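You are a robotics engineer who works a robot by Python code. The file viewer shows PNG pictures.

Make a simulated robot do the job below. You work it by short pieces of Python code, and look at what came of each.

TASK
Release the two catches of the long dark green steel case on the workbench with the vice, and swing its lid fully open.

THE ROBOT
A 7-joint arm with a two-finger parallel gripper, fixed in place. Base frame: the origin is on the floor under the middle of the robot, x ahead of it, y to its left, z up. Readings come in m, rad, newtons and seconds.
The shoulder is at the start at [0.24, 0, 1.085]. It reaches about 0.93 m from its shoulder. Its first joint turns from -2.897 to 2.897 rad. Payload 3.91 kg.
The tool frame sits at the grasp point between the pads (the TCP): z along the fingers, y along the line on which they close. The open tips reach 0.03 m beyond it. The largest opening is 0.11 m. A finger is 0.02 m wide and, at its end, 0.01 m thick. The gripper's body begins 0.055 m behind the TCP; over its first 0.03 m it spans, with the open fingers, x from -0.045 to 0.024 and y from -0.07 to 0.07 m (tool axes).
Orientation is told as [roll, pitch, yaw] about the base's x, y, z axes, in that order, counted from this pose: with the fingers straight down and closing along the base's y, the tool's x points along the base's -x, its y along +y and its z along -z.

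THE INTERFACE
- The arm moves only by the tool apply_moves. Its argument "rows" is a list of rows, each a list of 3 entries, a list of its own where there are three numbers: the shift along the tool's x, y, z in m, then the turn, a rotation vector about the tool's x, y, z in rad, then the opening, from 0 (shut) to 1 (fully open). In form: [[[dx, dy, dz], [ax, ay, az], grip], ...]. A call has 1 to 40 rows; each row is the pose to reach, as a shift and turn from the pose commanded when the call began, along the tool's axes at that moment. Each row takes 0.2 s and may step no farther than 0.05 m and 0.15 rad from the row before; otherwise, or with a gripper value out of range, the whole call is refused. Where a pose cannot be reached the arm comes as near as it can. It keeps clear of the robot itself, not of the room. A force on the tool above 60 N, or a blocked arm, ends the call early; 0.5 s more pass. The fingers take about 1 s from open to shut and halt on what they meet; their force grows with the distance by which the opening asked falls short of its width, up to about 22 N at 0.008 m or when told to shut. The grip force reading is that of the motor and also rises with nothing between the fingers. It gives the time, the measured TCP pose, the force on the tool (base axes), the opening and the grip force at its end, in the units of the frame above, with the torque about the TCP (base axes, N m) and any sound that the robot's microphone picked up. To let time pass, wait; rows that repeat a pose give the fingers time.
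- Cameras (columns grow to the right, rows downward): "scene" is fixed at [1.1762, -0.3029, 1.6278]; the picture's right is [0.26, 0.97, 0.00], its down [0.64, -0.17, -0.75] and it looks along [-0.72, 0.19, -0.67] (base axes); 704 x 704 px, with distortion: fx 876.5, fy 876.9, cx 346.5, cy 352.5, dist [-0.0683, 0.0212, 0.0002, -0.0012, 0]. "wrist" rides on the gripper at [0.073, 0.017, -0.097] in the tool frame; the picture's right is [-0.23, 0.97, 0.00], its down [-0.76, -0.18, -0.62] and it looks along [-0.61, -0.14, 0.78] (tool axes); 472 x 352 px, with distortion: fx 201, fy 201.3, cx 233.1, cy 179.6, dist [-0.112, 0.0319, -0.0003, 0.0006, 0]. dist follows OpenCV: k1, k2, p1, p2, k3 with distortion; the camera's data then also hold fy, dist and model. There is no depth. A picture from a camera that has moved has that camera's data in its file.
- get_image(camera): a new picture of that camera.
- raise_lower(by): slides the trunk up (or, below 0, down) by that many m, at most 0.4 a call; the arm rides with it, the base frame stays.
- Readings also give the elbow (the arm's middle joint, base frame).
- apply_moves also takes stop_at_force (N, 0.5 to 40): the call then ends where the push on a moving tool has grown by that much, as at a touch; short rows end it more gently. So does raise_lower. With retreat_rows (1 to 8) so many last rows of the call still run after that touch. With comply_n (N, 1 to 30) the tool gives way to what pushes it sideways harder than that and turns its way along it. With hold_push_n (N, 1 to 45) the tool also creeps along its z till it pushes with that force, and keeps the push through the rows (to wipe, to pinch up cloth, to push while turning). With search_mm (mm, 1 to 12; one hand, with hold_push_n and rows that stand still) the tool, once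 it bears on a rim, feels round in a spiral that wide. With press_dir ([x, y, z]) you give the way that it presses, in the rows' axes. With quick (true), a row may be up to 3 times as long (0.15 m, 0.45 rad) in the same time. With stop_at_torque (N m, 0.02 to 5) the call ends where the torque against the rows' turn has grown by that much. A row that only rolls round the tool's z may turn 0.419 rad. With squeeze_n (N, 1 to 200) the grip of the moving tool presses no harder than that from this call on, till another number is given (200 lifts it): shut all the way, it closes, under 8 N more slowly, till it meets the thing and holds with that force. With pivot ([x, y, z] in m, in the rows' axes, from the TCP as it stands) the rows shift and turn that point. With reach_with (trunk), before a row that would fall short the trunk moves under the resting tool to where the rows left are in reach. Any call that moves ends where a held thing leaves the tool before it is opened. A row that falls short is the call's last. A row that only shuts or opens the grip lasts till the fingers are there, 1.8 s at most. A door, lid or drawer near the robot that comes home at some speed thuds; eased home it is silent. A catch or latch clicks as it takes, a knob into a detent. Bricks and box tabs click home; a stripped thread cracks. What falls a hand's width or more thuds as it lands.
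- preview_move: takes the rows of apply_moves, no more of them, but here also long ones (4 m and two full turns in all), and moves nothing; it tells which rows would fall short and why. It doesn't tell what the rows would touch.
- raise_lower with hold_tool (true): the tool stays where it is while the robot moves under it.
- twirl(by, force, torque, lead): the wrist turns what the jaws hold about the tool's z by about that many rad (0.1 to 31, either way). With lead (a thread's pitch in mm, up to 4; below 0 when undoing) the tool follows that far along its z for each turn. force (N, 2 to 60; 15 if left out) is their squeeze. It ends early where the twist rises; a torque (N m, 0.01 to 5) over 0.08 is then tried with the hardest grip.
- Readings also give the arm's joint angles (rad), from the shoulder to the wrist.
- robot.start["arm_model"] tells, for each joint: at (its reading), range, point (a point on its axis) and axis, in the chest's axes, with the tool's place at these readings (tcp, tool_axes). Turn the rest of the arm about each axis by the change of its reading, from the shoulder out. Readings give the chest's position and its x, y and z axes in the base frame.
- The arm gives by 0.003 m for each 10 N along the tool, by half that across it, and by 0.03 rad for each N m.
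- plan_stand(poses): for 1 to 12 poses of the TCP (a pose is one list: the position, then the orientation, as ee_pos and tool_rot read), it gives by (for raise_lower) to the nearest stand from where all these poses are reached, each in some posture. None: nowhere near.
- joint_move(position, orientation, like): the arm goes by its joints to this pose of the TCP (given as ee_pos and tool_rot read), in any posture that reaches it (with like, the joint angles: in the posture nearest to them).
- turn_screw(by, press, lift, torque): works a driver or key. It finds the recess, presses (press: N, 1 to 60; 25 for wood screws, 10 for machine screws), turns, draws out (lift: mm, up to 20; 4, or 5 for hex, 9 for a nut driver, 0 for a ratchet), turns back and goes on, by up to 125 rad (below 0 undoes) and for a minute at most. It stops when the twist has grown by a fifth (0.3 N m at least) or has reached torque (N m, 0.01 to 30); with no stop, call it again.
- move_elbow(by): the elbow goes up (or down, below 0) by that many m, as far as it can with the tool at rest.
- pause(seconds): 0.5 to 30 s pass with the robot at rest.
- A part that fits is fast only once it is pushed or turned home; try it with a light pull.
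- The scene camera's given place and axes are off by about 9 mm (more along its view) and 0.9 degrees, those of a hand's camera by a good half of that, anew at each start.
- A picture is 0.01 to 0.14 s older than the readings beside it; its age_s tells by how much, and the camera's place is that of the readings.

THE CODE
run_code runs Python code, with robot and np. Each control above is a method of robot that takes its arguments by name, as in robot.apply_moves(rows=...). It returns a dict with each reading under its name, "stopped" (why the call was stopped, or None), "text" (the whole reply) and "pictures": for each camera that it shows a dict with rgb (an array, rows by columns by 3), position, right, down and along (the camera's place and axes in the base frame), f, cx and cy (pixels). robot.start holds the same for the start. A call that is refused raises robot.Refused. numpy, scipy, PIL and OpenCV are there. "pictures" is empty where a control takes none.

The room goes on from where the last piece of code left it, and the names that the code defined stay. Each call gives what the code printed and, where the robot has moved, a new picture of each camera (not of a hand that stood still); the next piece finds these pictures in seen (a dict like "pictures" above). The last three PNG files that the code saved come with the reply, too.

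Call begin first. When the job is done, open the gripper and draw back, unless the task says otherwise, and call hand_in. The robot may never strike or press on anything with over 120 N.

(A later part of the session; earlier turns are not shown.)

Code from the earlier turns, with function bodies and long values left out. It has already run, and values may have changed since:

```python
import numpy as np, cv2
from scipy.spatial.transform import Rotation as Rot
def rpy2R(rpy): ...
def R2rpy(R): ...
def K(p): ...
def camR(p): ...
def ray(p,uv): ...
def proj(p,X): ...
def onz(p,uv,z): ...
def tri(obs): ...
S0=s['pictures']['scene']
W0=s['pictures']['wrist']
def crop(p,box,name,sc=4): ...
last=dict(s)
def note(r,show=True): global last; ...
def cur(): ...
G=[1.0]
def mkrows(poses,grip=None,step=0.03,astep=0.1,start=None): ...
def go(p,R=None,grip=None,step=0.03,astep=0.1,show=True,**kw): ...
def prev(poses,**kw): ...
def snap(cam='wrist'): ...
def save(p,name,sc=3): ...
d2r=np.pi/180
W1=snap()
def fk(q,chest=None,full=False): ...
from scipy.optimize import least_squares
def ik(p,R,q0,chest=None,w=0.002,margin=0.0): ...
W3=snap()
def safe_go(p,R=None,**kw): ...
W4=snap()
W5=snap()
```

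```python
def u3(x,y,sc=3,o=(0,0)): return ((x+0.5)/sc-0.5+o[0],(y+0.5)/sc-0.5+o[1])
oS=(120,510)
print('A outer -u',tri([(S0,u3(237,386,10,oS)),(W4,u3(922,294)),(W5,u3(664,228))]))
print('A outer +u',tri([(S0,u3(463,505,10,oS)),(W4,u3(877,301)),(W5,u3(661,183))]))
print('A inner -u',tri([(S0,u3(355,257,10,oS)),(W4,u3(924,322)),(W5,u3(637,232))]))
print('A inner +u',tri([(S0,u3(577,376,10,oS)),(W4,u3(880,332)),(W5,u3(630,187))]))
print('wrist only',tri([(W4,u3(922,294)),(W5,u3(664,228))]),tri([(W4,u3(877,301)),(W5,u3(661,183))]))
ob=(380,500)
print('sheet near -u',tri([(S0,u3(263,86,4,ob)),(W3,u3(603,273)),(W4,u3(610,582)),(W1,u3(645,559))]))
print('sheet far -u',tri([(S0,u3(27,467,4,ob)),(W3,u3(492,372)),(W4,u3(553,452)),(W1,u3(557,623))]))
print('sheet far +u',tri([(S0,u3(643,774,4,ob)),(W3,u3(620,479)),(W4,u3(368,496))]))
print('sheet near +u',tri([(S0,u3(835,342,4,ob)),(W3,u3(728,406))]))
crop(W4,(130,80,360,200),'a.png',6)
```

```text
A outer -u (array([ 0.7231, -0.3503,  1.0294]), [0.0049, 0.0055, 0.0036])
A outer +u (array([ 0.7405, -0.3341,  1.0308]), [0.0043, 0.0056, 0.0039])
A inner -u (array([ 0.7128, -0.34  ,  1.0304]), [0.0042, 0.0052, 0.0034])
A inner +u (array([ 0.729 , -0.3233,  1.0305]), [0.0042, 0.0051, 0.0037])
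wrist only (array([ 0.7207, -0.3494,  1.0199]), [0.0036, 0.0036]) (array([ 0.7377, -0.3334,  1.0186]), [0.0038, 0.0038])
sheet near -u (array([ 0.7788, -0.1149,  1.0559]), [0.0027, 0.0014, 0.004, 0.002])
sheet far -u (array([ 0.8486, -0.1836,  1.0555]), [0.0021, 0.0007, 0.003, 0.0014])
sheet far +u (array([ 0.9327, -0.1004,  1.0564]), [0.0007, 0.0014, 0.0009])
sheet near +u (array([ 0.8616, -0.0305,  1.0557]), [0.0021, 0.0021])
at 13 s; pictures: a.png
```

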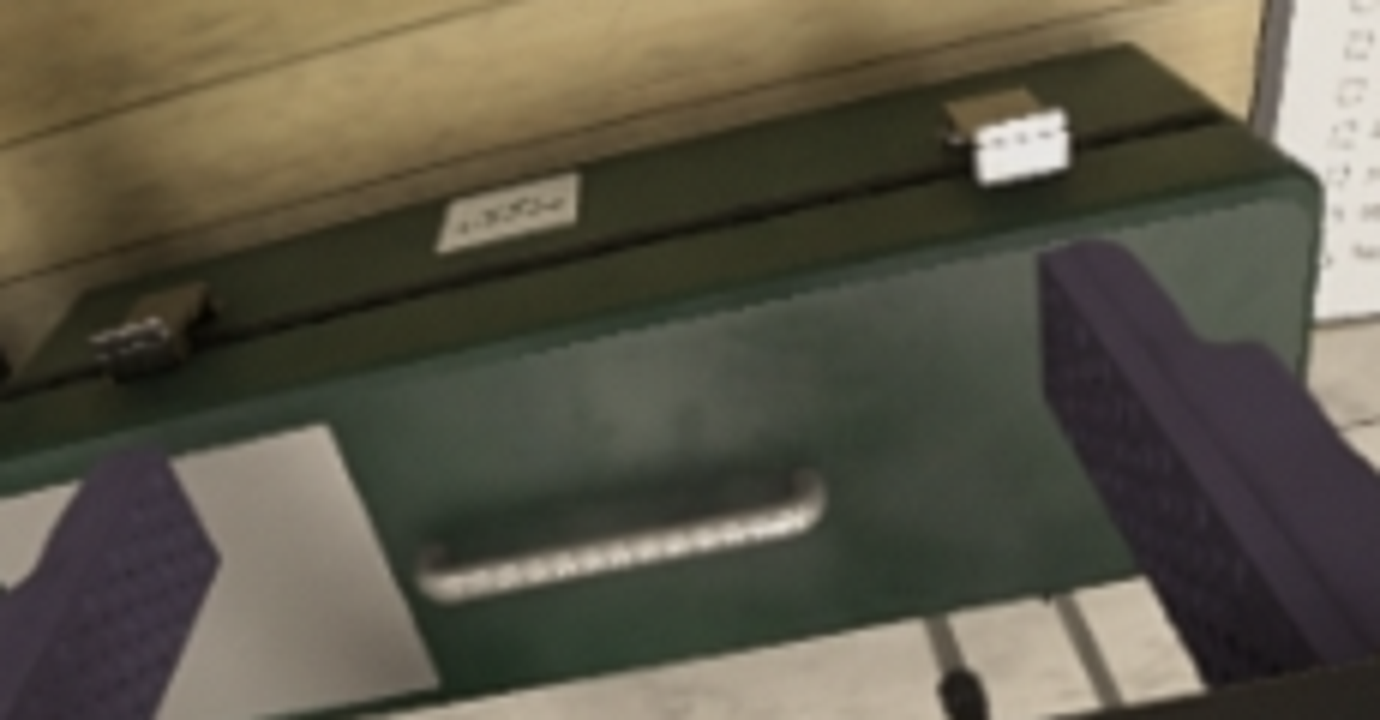

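```python
U=np.array([1,1,0])/np.sqrt(2);N=np.array([1,-1,0])/np.sqrt(2);Z=np.array([0,0,1.])
def C(u,n,z): return u*U+n*N+z*Z
def toC(p): return np.array([p@U,p@N,p[2]])
safe_go(C(0.30,0.79,1.15),rpy2R([0,0,215*d2r]))
W6=snap()
safe_go(C(0.29,0.815,1.07),rpy2R([0,0,205*d2r]),step=0.02)
W7=snap(); save(W6,'a.png');save(W7,'b.png')
```

```text
t 14.6 pos [0.7721, -0.3448, 1.1481] rot [0.005, 0.003, -2.531] F [0.7, 0.0, 0.4] T [0.0, 0.0, -0.04] w 0.11 gf 0.2 stop None q [0.037, 1.988, 1.714, 1.037, 1.143, 1.658, -1.676]
   >> joints allow a turn about the tool's z of: [4.712, -1.396]
t 16.1 pos [0.7815, -0.3718, 1.0711] rot [-0.001, -0.003, -2.702] F [0.3, 0.3, 0.5] T [0.02, 0.03, -0.05] w 0.11 gf 0.0 stop None q [0.105, 1.866, 1.763, 0.998, 1.216, 1.574, -1.513]
   >> joints allow a turn about the tool's z of: [4.538, -1.571]
at 16 s; pictures: scene, wrist, a.png, b.png
```

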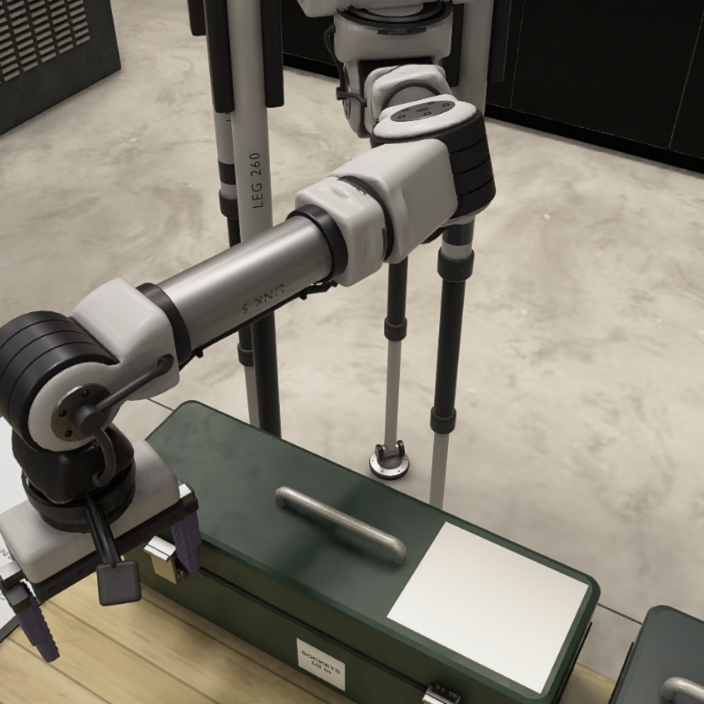

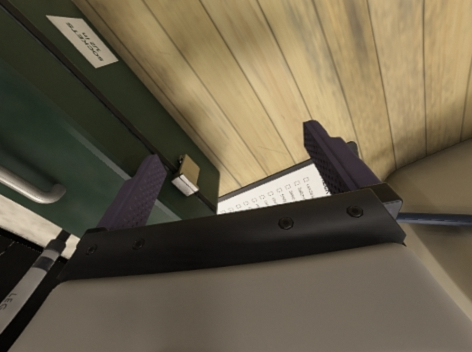

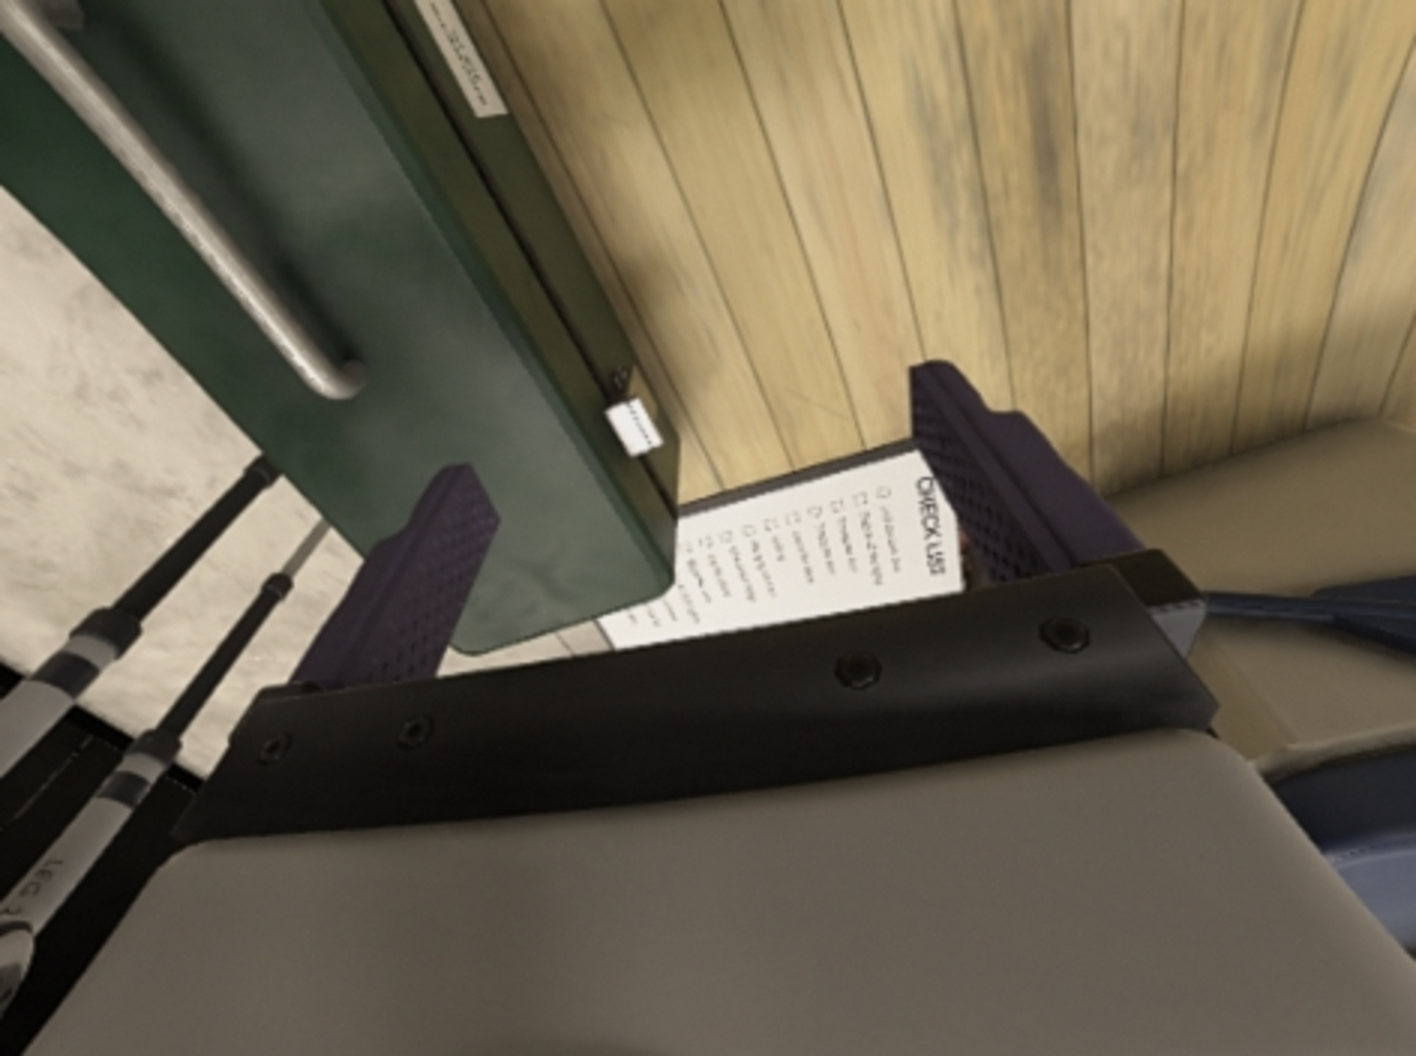

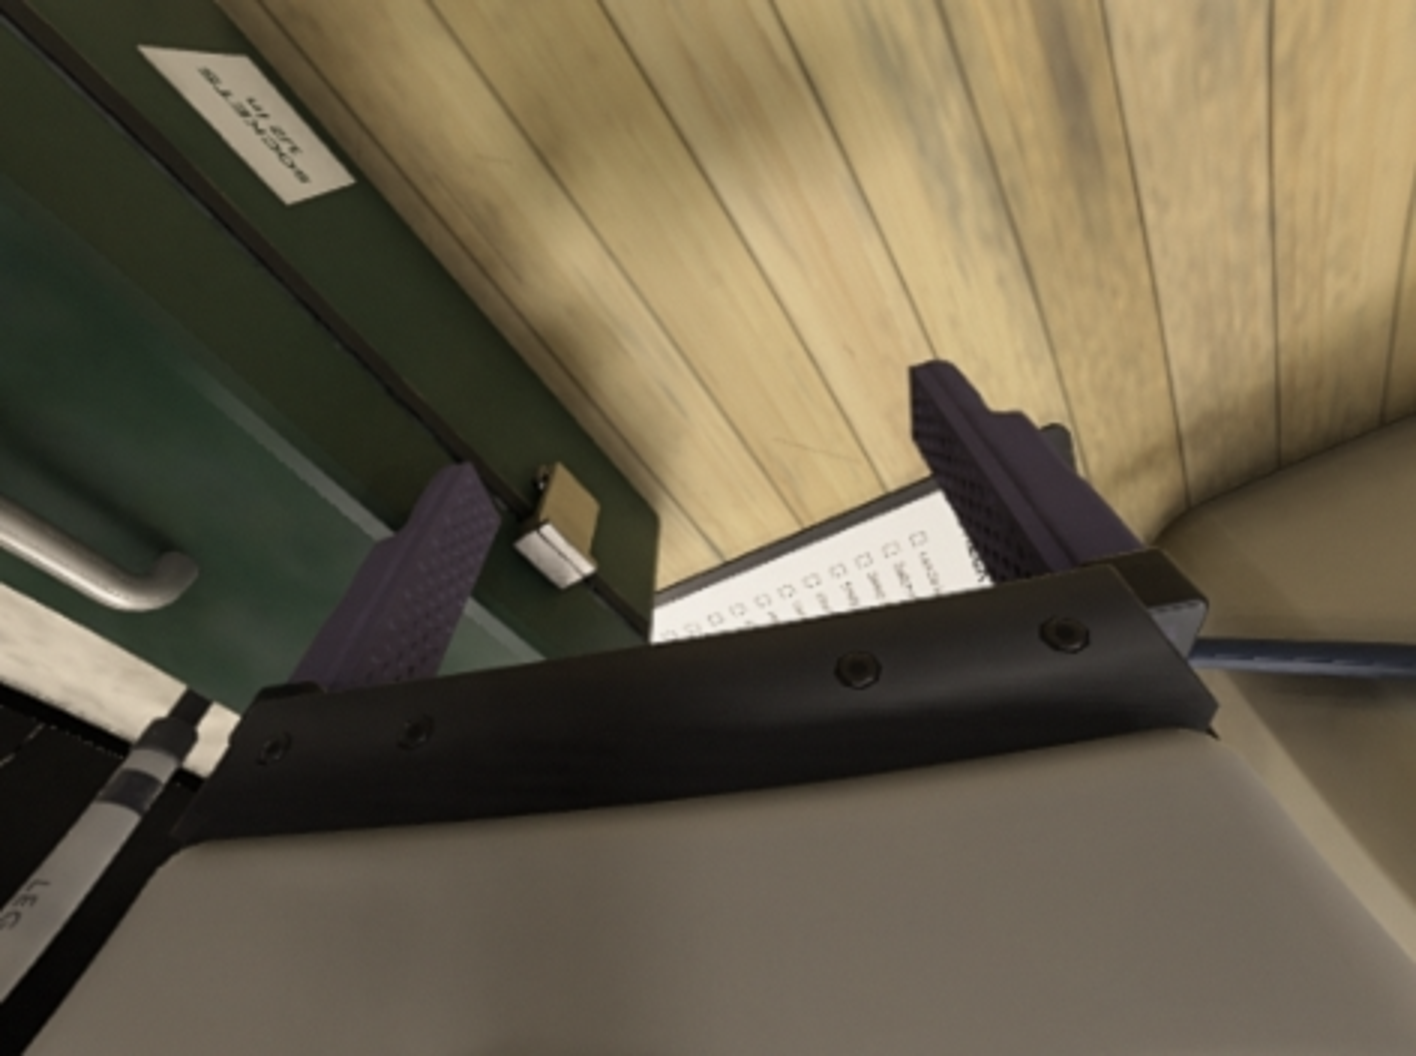

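```python
S7=seen['scene']
safe_go(C(0.28,0.82,1.10),rpy2R([0,0,205*d2r]),step=0.02)
safe_go(C(0.275,0.80,1.10),rpy2R([0,0,135*d2r]),step=0.02)
safe_go(C(0.275,0.79,1.03),rpy2R([0,0,135*d2r]),step=0.02)
W8=snap(); S8=snap('scene'); save(W8,'a.png');crop(W7,(150,135,220,205),'b.png',14);crop(W6,(180,105,240,165),'c.png',14)
```

```text
t 16.9 pos [0.7774, -0.3816, 1.1009] rot [0.002, -0.004, -2.711] F [-0.2, 0.1, -0.1] T [0.04, 0.01, 0.02] w 0.11 gf 0.0 stop None q [0.145, 1.897, 1.749, 0.937, 1.203, 1.623, -1.494]
   >> joints allow a turn about the tool's z of: [4.538, -1.571]
t 20.0 pos [0.7591, -0.3701, 1.1009] rot [-0.006, 0.003, 2.352] F [-0.4, -0.2, 0.4] T [0.02, 0.0, 0.03] w 0.11 gf 0.0 stop None q [0.065, 1.871, 1.646, 1.089, 1.278, 1.644, -0.365]
   >> joints allow a turn about the tool's z of: [3.316, -2.793]
t 21.2 pos [0.7515, -0.3639, 1.0307] rot [-0.002, -0.006, 2.365] F [0.3, 0.8, -0.3] T [-0.02, 0.02, 0.03] w 0.11 gf 0.0 stop None q [0.017, 1.789, 1.695, 1.206, 1.323, 1.541, -0.429]
   >> joints allow a turn about the tool's z of: [3.316, -2.618]
at 21 s; pictures: scene, wrist, a.png, b.png, c.png
```

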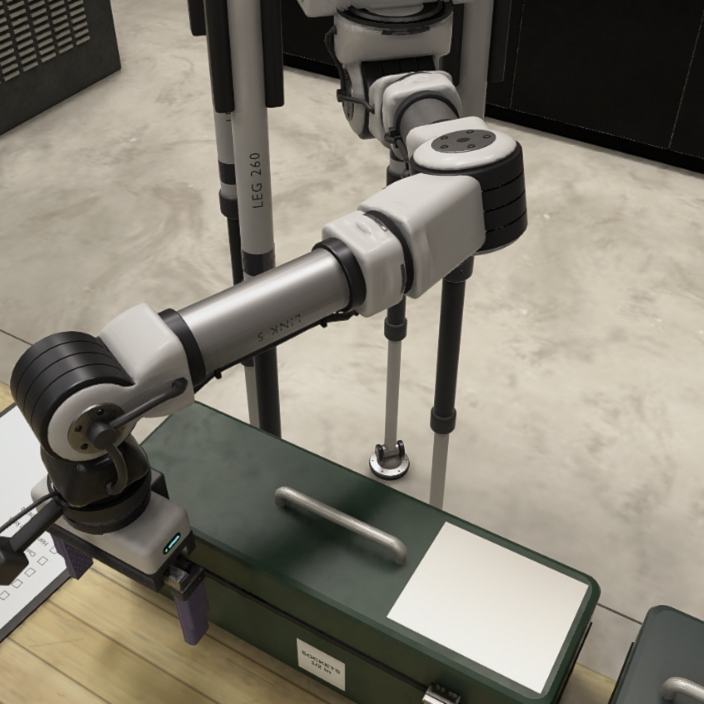

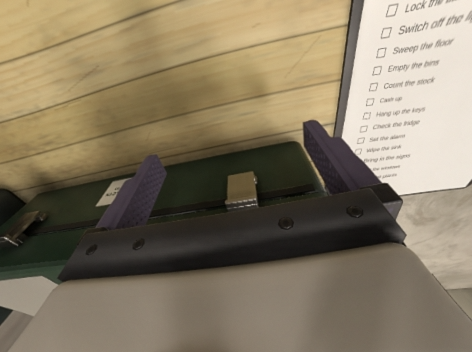

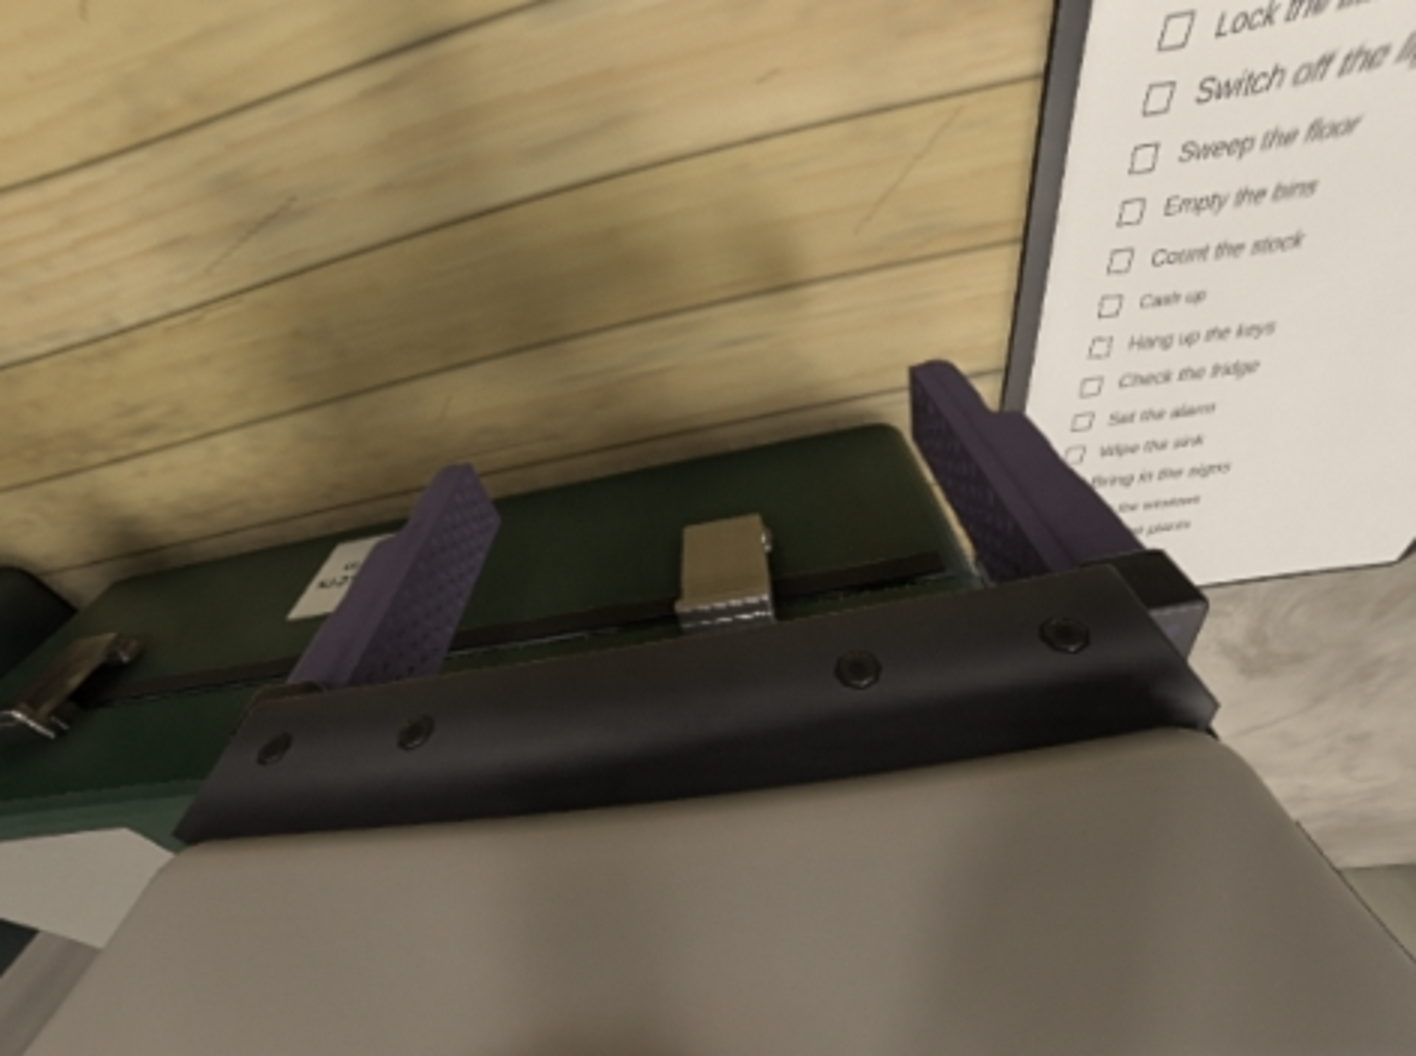

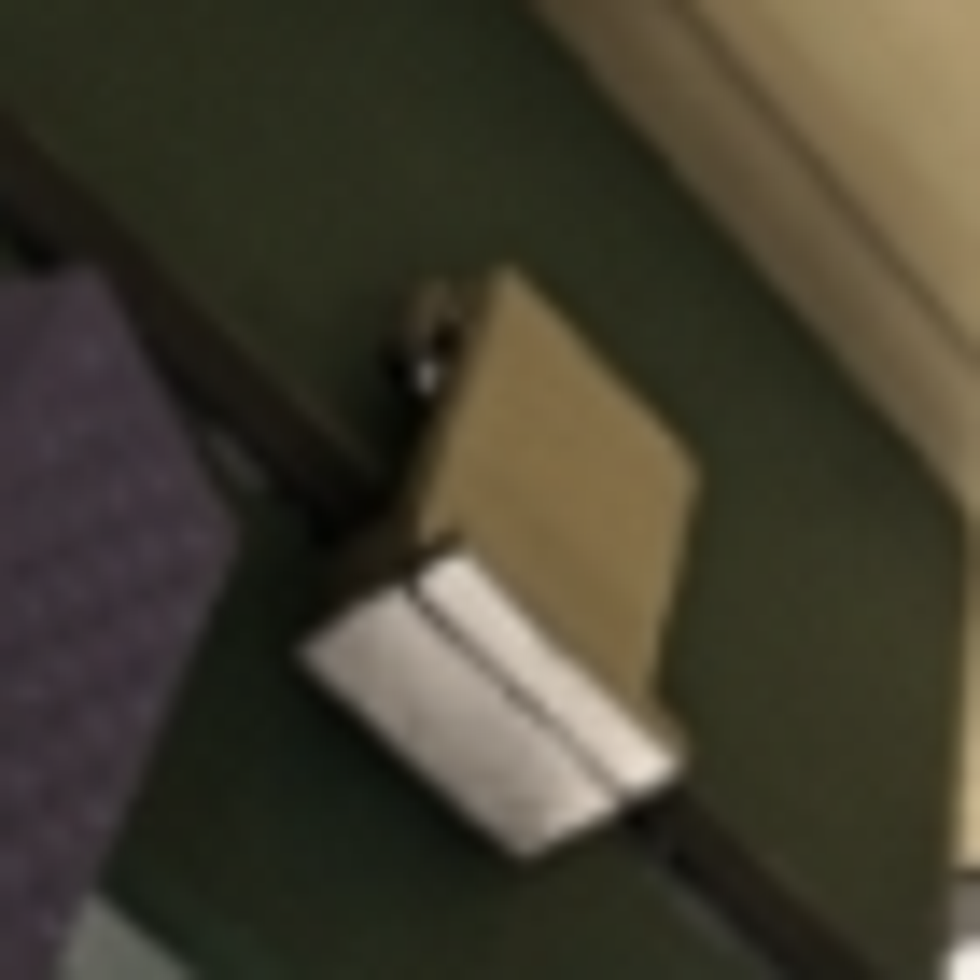

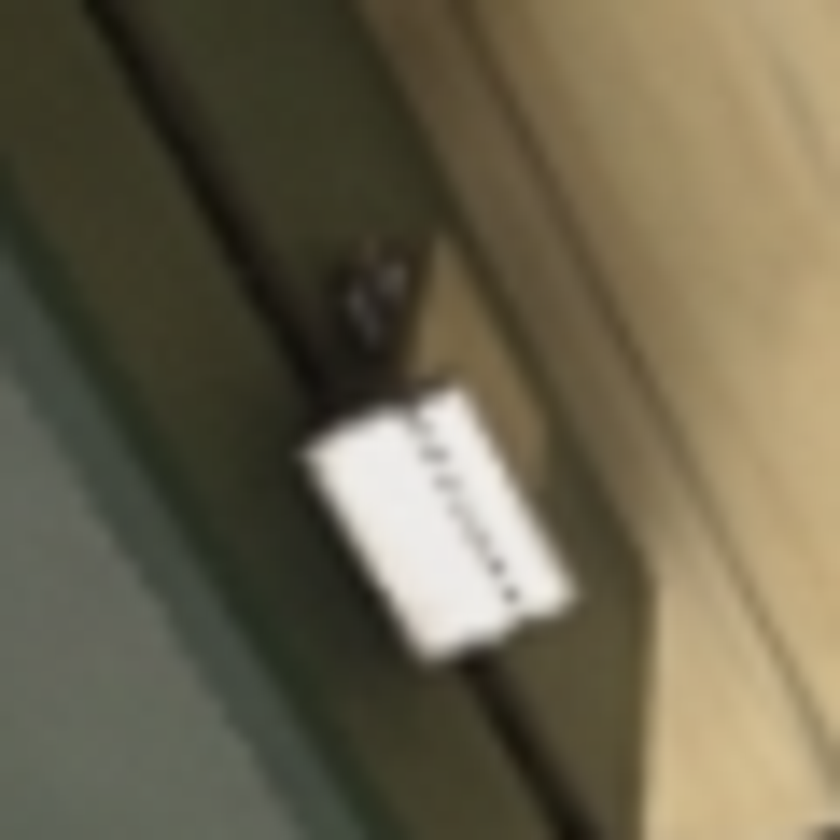

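```python
o7=(150,135);o6=(180,105)
OBS={
'A_out-':[(S0,u3(237,386,10,oS)),(W4,u3(922,294)),(W5,u3(664,228)),(W7,u3(680,768,14,o7)),(W6,u3(578,598,14,o6)),(W8,u3(770,595))],
'A_out+':[(S0,u3(463,505,10,oS)),(W4,u3(877,301)),(W5,u3(661,183)),(W7,u3(462,552,14,o7)),(W6,u3(455,385,14,o6)),(W8,u3(676,604))],
'A_in-':[(S0,u3(355,257,10,oS)),(W4,u3(924,322)),(W5,u3(637,232)),(W7,u3(525,860,14,o7)),(W6,u3(428,664,14,o6))],
'A_in+':[(S0,u3(577,376,10,oS)),(W4,u3(880,332)),(W7,u3(297,652,14,o7)),(W6,u3(300,455,14,o6))],
'A_bot-':[(S0,u3(349,625,10,oS)),(W7,u3(700,470,14,o7)),(W6,u3(548,425,14,o6)),(W8,u3(760,514)),(W4,u3(1030,88,6,(130,80)))],
'A_bot+':[(S0,u3(562,743,10,oS)),(W7,u3(507,265,14,o7)),(W6,u3(440,235,14,o6)),(W8,u3(683,527)),(W4,u3(945,102,6,(130,80)))],
'sh_n-':[(S0,u3(263,86,4,ob)),(W3,u3(603,273)),(W4,u3(610,582)),(W1,u3(645,559)),(W8,u3(104,948))][:4],
'sh_f-':[(S0,u3(27,467,4,ob)),(W3,u3(492,372)),(W4,u3(553,452)),(W1,u3(557,623)),(W8,u3(128,827))],
'sh_f+':[(S0,u3(643,774,4,ob)),(W3,u3(620,479)),(W4,u3(368,496))],
'sh_n+':[(S0,u3(835,342,4,ob)),(W3,u3(728,406))],
'lab_t-':[(S0,u3(594,1276,2)),(W7,u3(288,204)),(W6,u3(476,117)),(W4,u3(578,222,6,(130,80)))],
'lab_b-':[(S0,u3(597,1331,2)),(W7,u3(355,181)),(W6,u3(507,112)),(W4,u3(580,172,6,(130,80)))],
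'lab_t+':[(S0,u3(689,1327,2)),(W7,u3(137,45)),(W4,u3(436,254,6,(130,80))),(W8,u3(287,619))],
'lab_b+':[(S0,u3(690,1382,2)),(W7,u3(245,56)),(W4,u3(455,200,6,(130,80))),(W8,u3(338,544))],
'clip_c':[(S0,u3(69,784,2)),(W0,u3(49,137)),(W5,u3(546,484)),(W4,u3(1278,370))],
}
CAL=np.zeros(12)
def adj(p,c=None):
    c=CAL if c is None else c
    d=c[:6] if p['f']>500 else c[6:]
    Rc=camR(p); q=dict(p); q['position']=np.array(p['position'])+Rc@d[:3]
    Rn=Rc@Rot.from_rotvec(d[3:]).as_matrix(); q['right'],q['down'],q['along']=Rn.T
    return q
names=list(OBS)
X0=np.array([tri(OBS[k])[0] for k in names])
def res(x):
    c=x[:12];X=x[12:].reshape(-1,3);r=[]
    for k,Xi in zip(names,X):
        for p,uv in OBS[k]: r+=list((proj(adj(p,c),Xi)[0]-uv)/0.6)
    r+=list(c/np.array([.006]*3+[.01]*3+[.0035]*3+[.006]*3))
    return np.array(r)
sol=least_squares(res,np.r_[np.zeros(12),X0.ravel()],loss='soft_l1')
CAL=sol.x[:12];print(CAL)
for k,Xi in zip(names,sol.x[12:].reshape(-1,3)):
    print(k,toC(Xi),[np.round(proj(adj(p),Xi)[0]-uv,1).tolist() for p,uv in OBS[k]])
p,R=cur()
for t,uv in [((.01,-.055,.03),(470,463)),((-.01,-.055,.03),(500,518)),((.01,.055,.03),(910,368)),((-.01,.055,.03),(913,437))]:
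    print(t,proj(adj(W8),p+R@np.array(t))[0],proj(W8,p+R@np.array(t))[0],u3(*uv))
```

```text
[ 0.0032  0.0077  0.0083 -0.0003 -0.0026 -0.0048  0.0032 -0.0023 -0.002
 -0.0016 -0.0001  0.0037]
A_out- [0.2613 0.7592 1.0196] [[0.1, 0.0], [0.3, 0.3], [0.1, -0.0], [-0.0, 0.4], [-0.1, 0.4], [-0.5, -0.5]]
A_out+ [0.2847 0.7593 1.0189] [[-0.2, 1.0], [0.4, 0.8], [-0.3, 0.1], [-0.1, -0.4], [0.6, -0.1], [0.2, 0.7]]
A_in- [0.2608 0.744  1.0193] [[-0.2, -0.1], [0.1, 0.1], [-0.2, -0.4], [-0.1, -0.0], [0.2, -0.1]]
A_in+ [0.2843 0.7435 1.0189] [[0.2, -0.2], [0.3, -0.1], [-0.1, -0.1], [0.5, -0.1]]
A_bot- [0.2612 0.7541 0.9793] [[0.0, -0.2], [-0.2, 0.3], [0.0, 0.2], [-0.1, -0.5], [-0.9, -0.2]]
A_bot+ [0.285  0.7545 0.9801] [[0.2, -0.0], [0.1, 0.4], [0.6, -0.4], [0.1, -0.0], [-0.1, 0.2]]
sh_n- [0.4709 0.6305 1.0499] [[-0.1, 0.0], [0.2, 0.6], [0.5, 0.1], [0.1, -0.2]]
sh_f- [0.4713 0.7298 1.0498] [[0.2, -0.1], [-0.1, 0.4], [0.2, 0.1], [-0.5, -0.3], [-0.1, -0.2]]
sh_f+ [0.5908 0.7299 1.0504] [[-0.0, 0.0], [0.0, -0.0], [-0.0, 0.1]]
sh_n+ [0.5906 0.6297 1.049 ] [[-0.1, 0.0], [0.2, 0.1]]
lab_t- [0.3986 0.7425 0.9749] [[0.2, 0.1], [-0.3, 0.2], [0.5, 0.1], [-0.1, -0.4]]
lab_b- [0.3986 0.7432 0.9316] [[0.1, -0.0], [-0.1, 0.1], [0.3, -0.0], [0.0, -0.2]]
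lab_t+ [0.4433 0.7433 0.9765] [[-0.1, 0.1], [-0.8, 0.2], [0.5, -0.3], [0.1, -0.6]]
lab_b+ [0.4436 0.7431 0.9315] [[-0.3, -0.2], [-0.2, -0.3], [-0.2, 0.3], [0.5, -0.4]]
clip_c [-0.0494  0.6074  0.9169] [[-0.1, -0.0], [-0.1, -0.0], [0.0, 2.0], [-0.9, -0.1]]
(0.01, -0.055, 0.03) [156.2951 157.8308] [159.5352 154.4653] (156.33333333333334, 154.0)
(-0.01, -0.055, 0.03) [167.3503 178.1118] [170.4217 175.3066] (166.33333333333334, 172.33333333333334)
(0.01, 0.055, 0.03) [305.5468 126.0852] [311.3614 122.6242] (303.0, 122.33333333333333)
(-0.01, 0.055, 0.03) [306.0924 151.0029] [311.4135 148.1173] (304.0, 145.33333333333334)
at 21 s; pictures: none, as the robot has not moved
```

```python
def T(obs): 
    X,e=tri([(adj(p),uv) for p,uv in obs]); return toC(X),e
def onplane(p,uv,axis,val):
    o,d=ray(adj(p),uv); a=[U,N,Z][axis]; return toC(o+d*(val-o@a)/(d@a))
print('B inner -u',onplane(S0,u3(208,730,4,ob),2,1.019),'B inner +u',onplane(S0,u3(325,786,4,ob),2,1.019))
print('hinge1',T([(W0,u3(480,445)),(W1,u3(445,313))]),'hinge2',T([(W0,u3(798,597)),(W1,u3(714,555)),(W3,u3(684,297))]))
print('handle -',T([(S0,u3(566,985,2)),(W3,u3(349,163)),(W6,u3(335,385)),(W4,u3(795,492))]))
print('handle +',T([(S0,u3(800,1095,2)),(W3,u3(517,315)),(W4,u3(610,530))]))
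print('Apin',T([(S0,u3(600,660,10,oS)),(W7,u3(430,335,14,o7)),(W6,u3(375,285,14,o6))]))
RA=rpy2R([0,0,135*d2r])
safe_go(C(0.273,0.785,1.075),RA,step=0.02)
go(C(0.273,0.757,1.075),RA,grip=0.45,step=0.01)
note(robot.pause(seconds=0.5))
W9=snap();S9=snap('scene');crop(W9,(150,100,330,230),'a.png',7);crop(S9,(80,450,260,630),'b.png',6)
```

```text
B inner -u [0.5174 0.744  1.019 ] B inner +u [0.5404 0.7431 1.019 ]
hinge1 (array([0.272 , 0.6121, 1.0106]), [0.0004, 0.0004]) hinge2 (array([0.5283, 0.6155, 1.0066]), [0.001, 0.0004, 0.0009])
handle - (array([0.3471, 0.6798, 1.0616]), [0.0011, 0.0009, 0.0009, 0.0012])
handle + (array([0.4538, 0.6796, 1.062 ]), [0.0011, 0.0011, 0.0001])
Apin (array([0.2836, 0.7461, 0.9814]), [0.0009, 0.0009, 0.0007])
t 22.2 pos [0.7492, -0.3627, 1.0748] rot [0.005, 0.0, 2.356] F [-0.3, -0.2, 0.7] T [0.0, -0.02, 0.04] w 0.11 gf 0.0 stop None q [0.014, 1.843, 1.651, 1.19, 1.283, 1.597, -0.41]
   >> joints allow a turn about the tool's z of: [3.316, -2.618]
t 23.3 pos [0.7278, -0.343, 1.073] rot [0.003, 0.007, 2.357] F [-0.1, 0.1, -0.6] T [-0.03, -0.01, -0.01] w 0.0494 gf 0.1 stop None q [-0.079, 1.874, 1.646, 1.354, 1.26, 1.559, -0.478]
   >> joints allow a turn about the tool's z of: [3.491, -2.618]
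t 23.8 pos [0.7276, -0.3431, 1.0731] rot [0.003, 0.007, 2.357] F [0.4, 0.5, 0.5] T [0.01, 0.0, -0.01] w 0.0494 gf 0.1 stop None q [-0.077, 1.874, 1.646, 1.353, 1.26, 1.559, -0.478]
   >> mean force: [0.17, 0.27, -0.08]
at 24 s; pictures: scene, wrist, a.png, b.png
```

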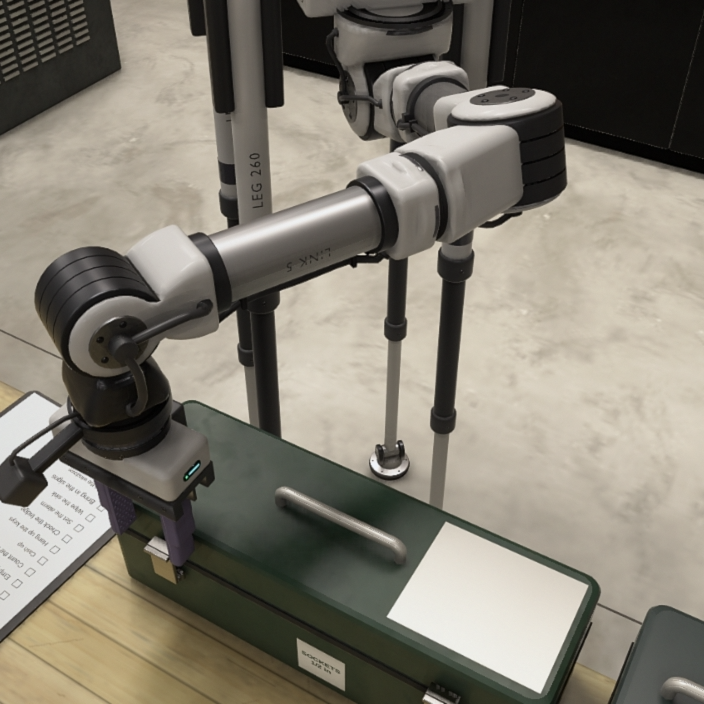

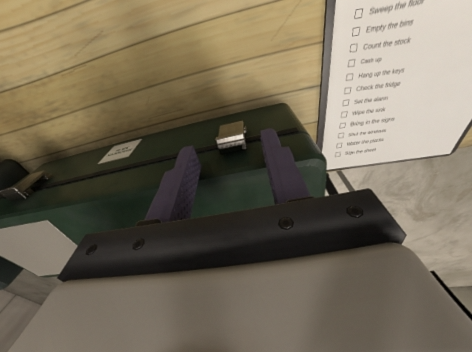

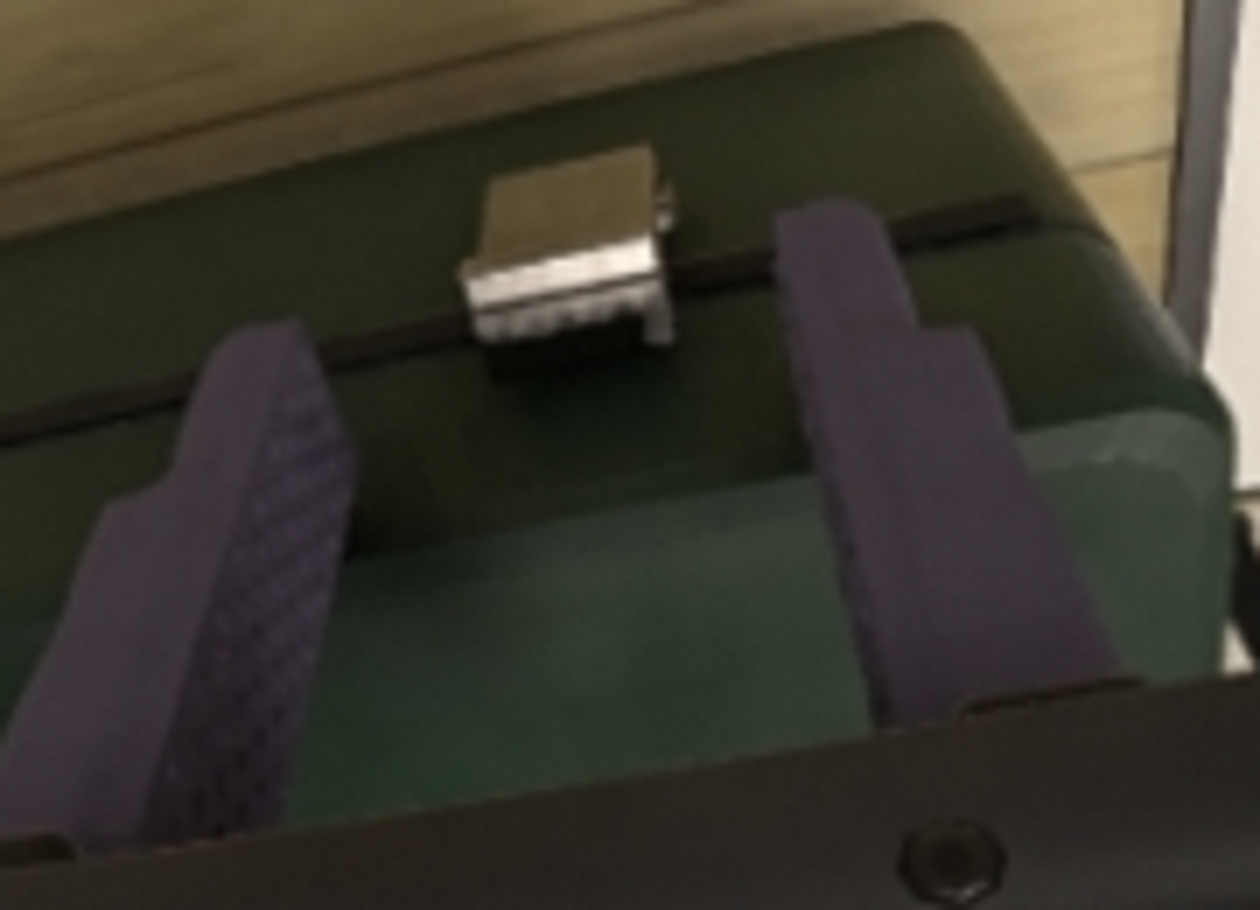

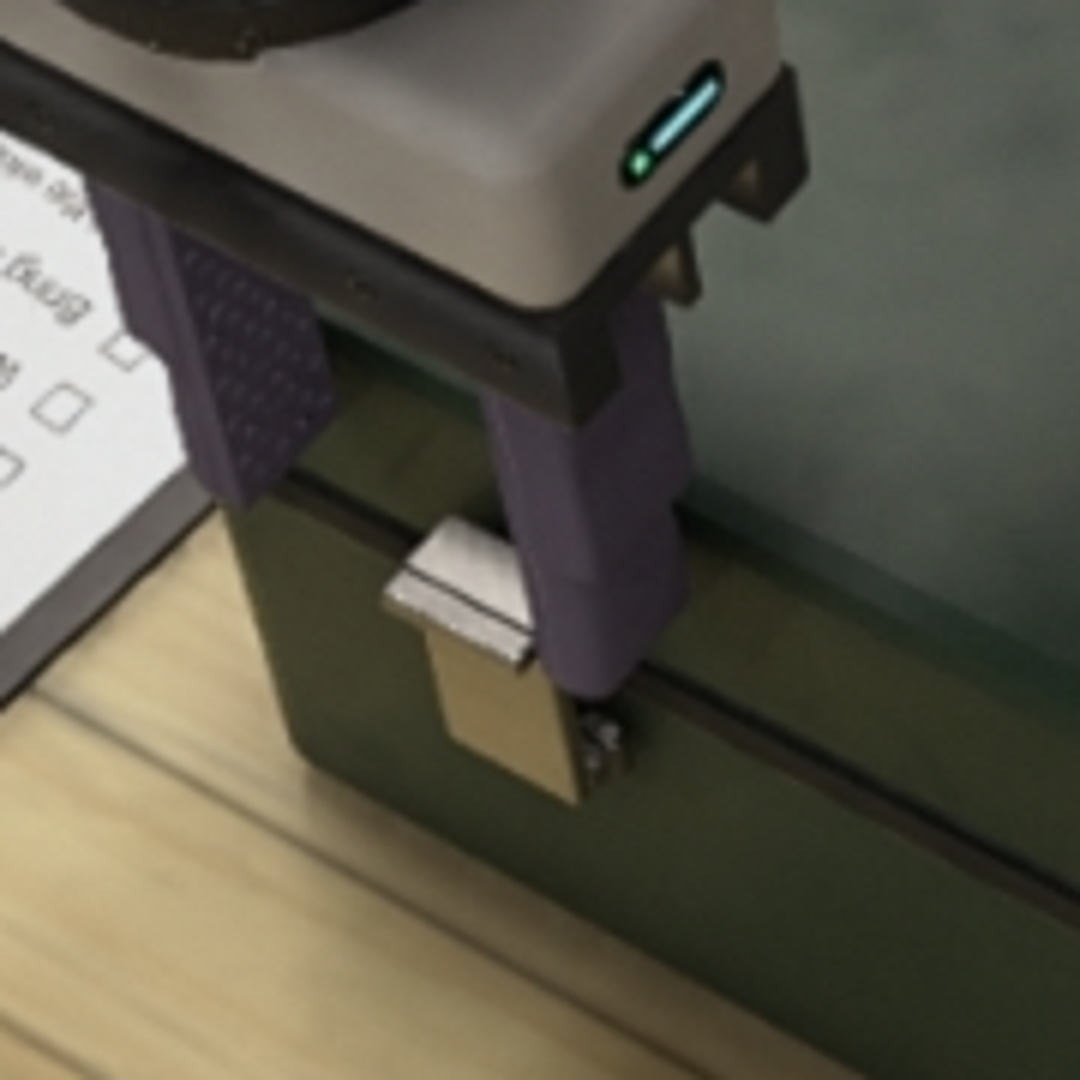

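```python
go(C(0.273,0.757,1.038),RA,step=0.005,stop_at_force=4)
print(toC(cur()[0]))
if last['stopped'] is None:
    G[0]=0.0
    note(robot.apply_moves(rows=[[[0,0,0],[0,0,0],0.0]]*3,squeeze_n=12))
    note(robot.pause(seconds=0.5))
def look(tag=''):
    w=snap();s_=snap('scene');crop(w,(150,100,330,230),'a.png',6)
    c=proj(adj(s_),cur()[0]-0.03*Z)[0].astype(int); c=np.clip(c,80,704-80)
    crop(s_,(c[0]-80,c[1]-80,c[0]+80,c[1]+80),'b.png',6); return w,s_
look();
```

```text
t 25.9 pos [0.7293, -0.3429, 1.038] rot [-0.009, 0.001, 2.357] F [-0.9, -0.5, 0.1] T [0.0, 0.02, 0.01] w 0.0494 gf 0.1 stop None q [-0.075, 1.834, 1.686, 1.375, 1.297, 1.515, -0.49]
   >> joints allow a turn about the tool's z of: [3.491, -2.618]
[0.2732 0.7582 1.038 ]
t 27.9 pos [0.7279, -0.3435, 1.0382] rot [-0.001, -0.005, 2.354] F [-3.2, -1.5, 0.0] T [0.02, 0.02, 0.03] w 0.0239 gf 10.8 stop None q [-0.073, 1.831, 1.684, 1.368, 1.293, 1.518, -0.487]
   >> mean force: [-1.25, -0.71, -0.19]
   >> joints allow a turn about the tool's z of: [3.491, -2.618]
t 28.4 pos [0.7279, -0.3435, 1.0382] rot [-0.001, -0.005, 2.354] F [-3.0, -1.1, -0.2] T [0.03, 0.01, 0.04] w 0.0239 gf 11.3 stop None q [-0.073, 1.831, 1.684, 1.368, 1.293, 1.518, -0.487]
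   >> mean force: [-2.82, -1.5, 0.24]
at 28 s; pictures: scene, wrist, a.png, b.png
```

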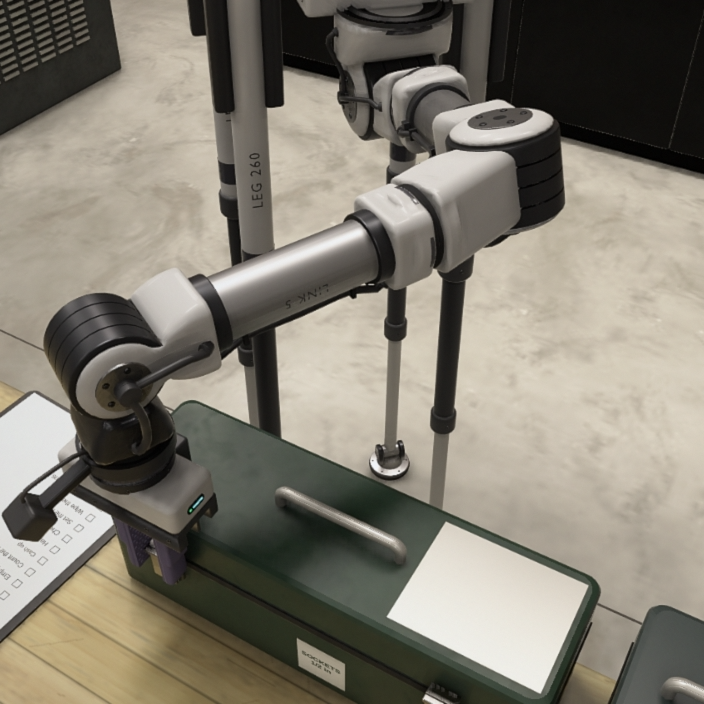

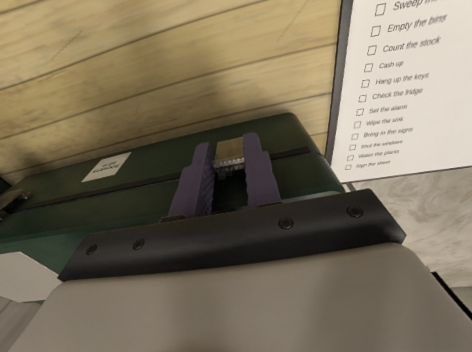

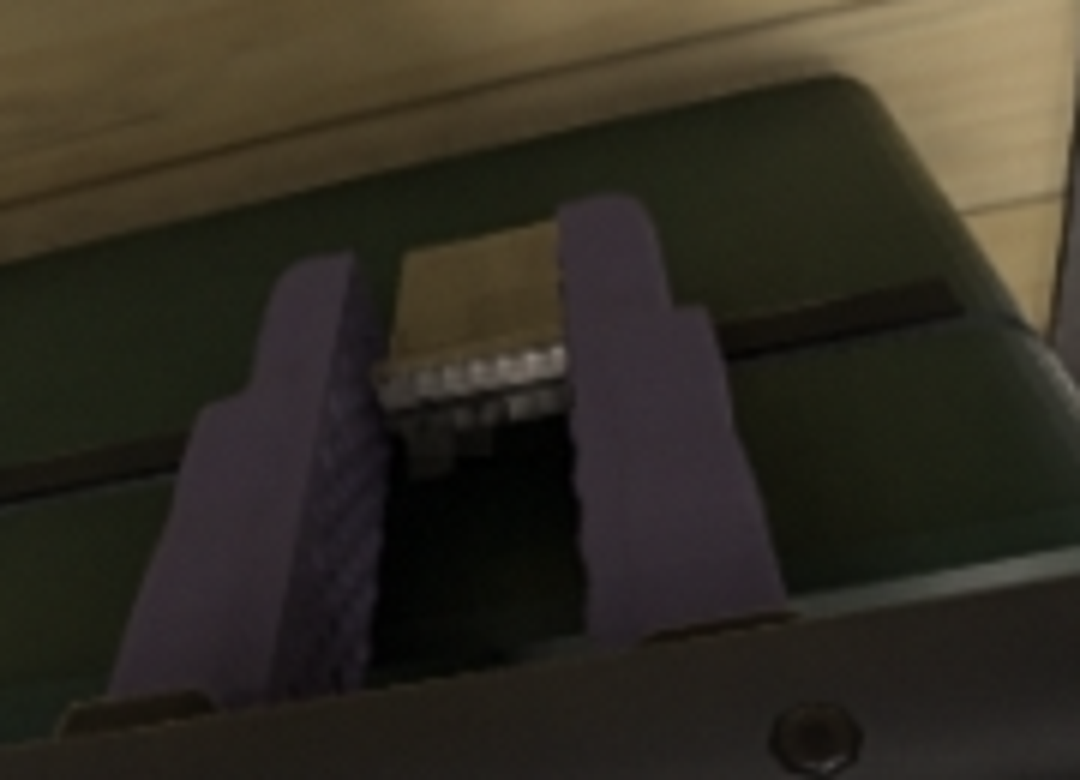

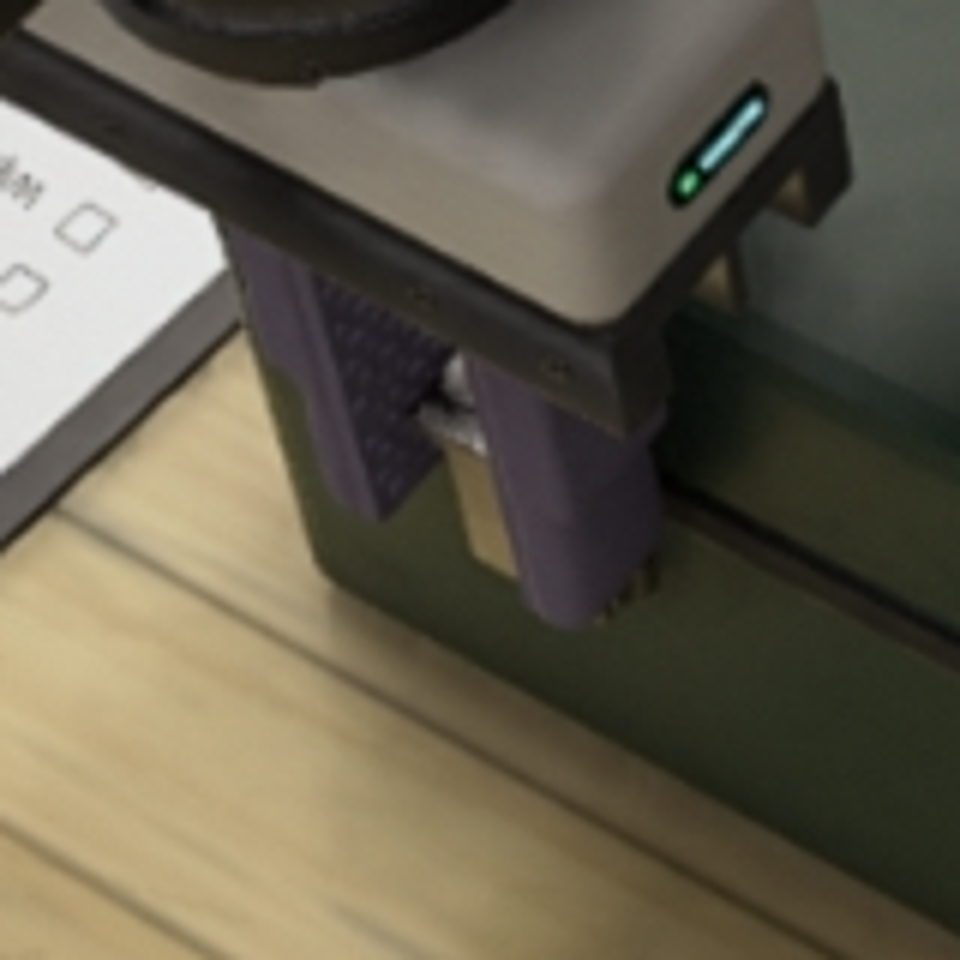

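```python
def rel(ds,grip=None,show=False,**kw):
    # ds: list of cumulative base-frame shifts
    if grip is not None: G[0]=grip
    R=cur()[1]
    rows=[[(R.T@np.array(d)).tolist(),[0,0,0],G[0]] for d in ds]
    r=note(robot.apply_moves(rows=rows,**kw),show)
    if not show: brief()
    return r
def brief():
    r=last
    ex=[l for l in r['text'].split('\n') if not any(l.startswith(k) for k in ['time','ee_pos','tool_rot','force:','ft_torque','gripper_width','grip_force','joint angles','elbow','trunk travel','chest','joints allow'])]
    print('C',toC(np.array(r['ee_pos'])),'F',np.round(toC(np.array(r['force'])),1),'T',np.round(toC(np.array(r['ft_torque'])),2),'w',r['gripper_width'],r['stopped'],ex)
def arc(th): 
    th=th*d2r; return C(0,0.006*np.cos(th)+0.034*np.sin(th),0.034*np.cos(th)-0.006*np.sin(th))
TH=[0]
def swing(ths,lim=16):
    for th in ths:
        d=arc(th)-arc(TH[0]); print(th,end=' ')
        rel([d/2,d]); TH[0]=th
        if np.linalg.norm(last['force'])>lim or last['stopped']: break
swing([4,8,12,16,22])
look();
```

```text
4 C [0.2712 0.7581 1.0382] F [-3.5 -5.2  0.1] T [ 0.16 -0.1   0.01] w 0.0241 None []
8 C [0.2722 0.7599 1.0379] F [-2.8 -5.7  1.5] T [ 0.2  -0.11  0.05] w 0.0241 None []
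12 C [0.2727 0.7632 1.0377] F [-2.5 -4.8  0.7] T [ 0.16 -0.09  0.1 ] w 0.0241 None []
16 C [0.2735 0.7647 1.0361] F [-2.9 -2.9 -0.1] T [ 0.16 -0.08  0.07] w 0.0241 None []
22 C [0.2725 0.7698 1.0342] F [-2.7 -1.7  1.5] T [ 0.08 -0.08  0.1 ] w 0.0241 None []
at 33 s; pictures: scene, wrist, a.png, b.png
```

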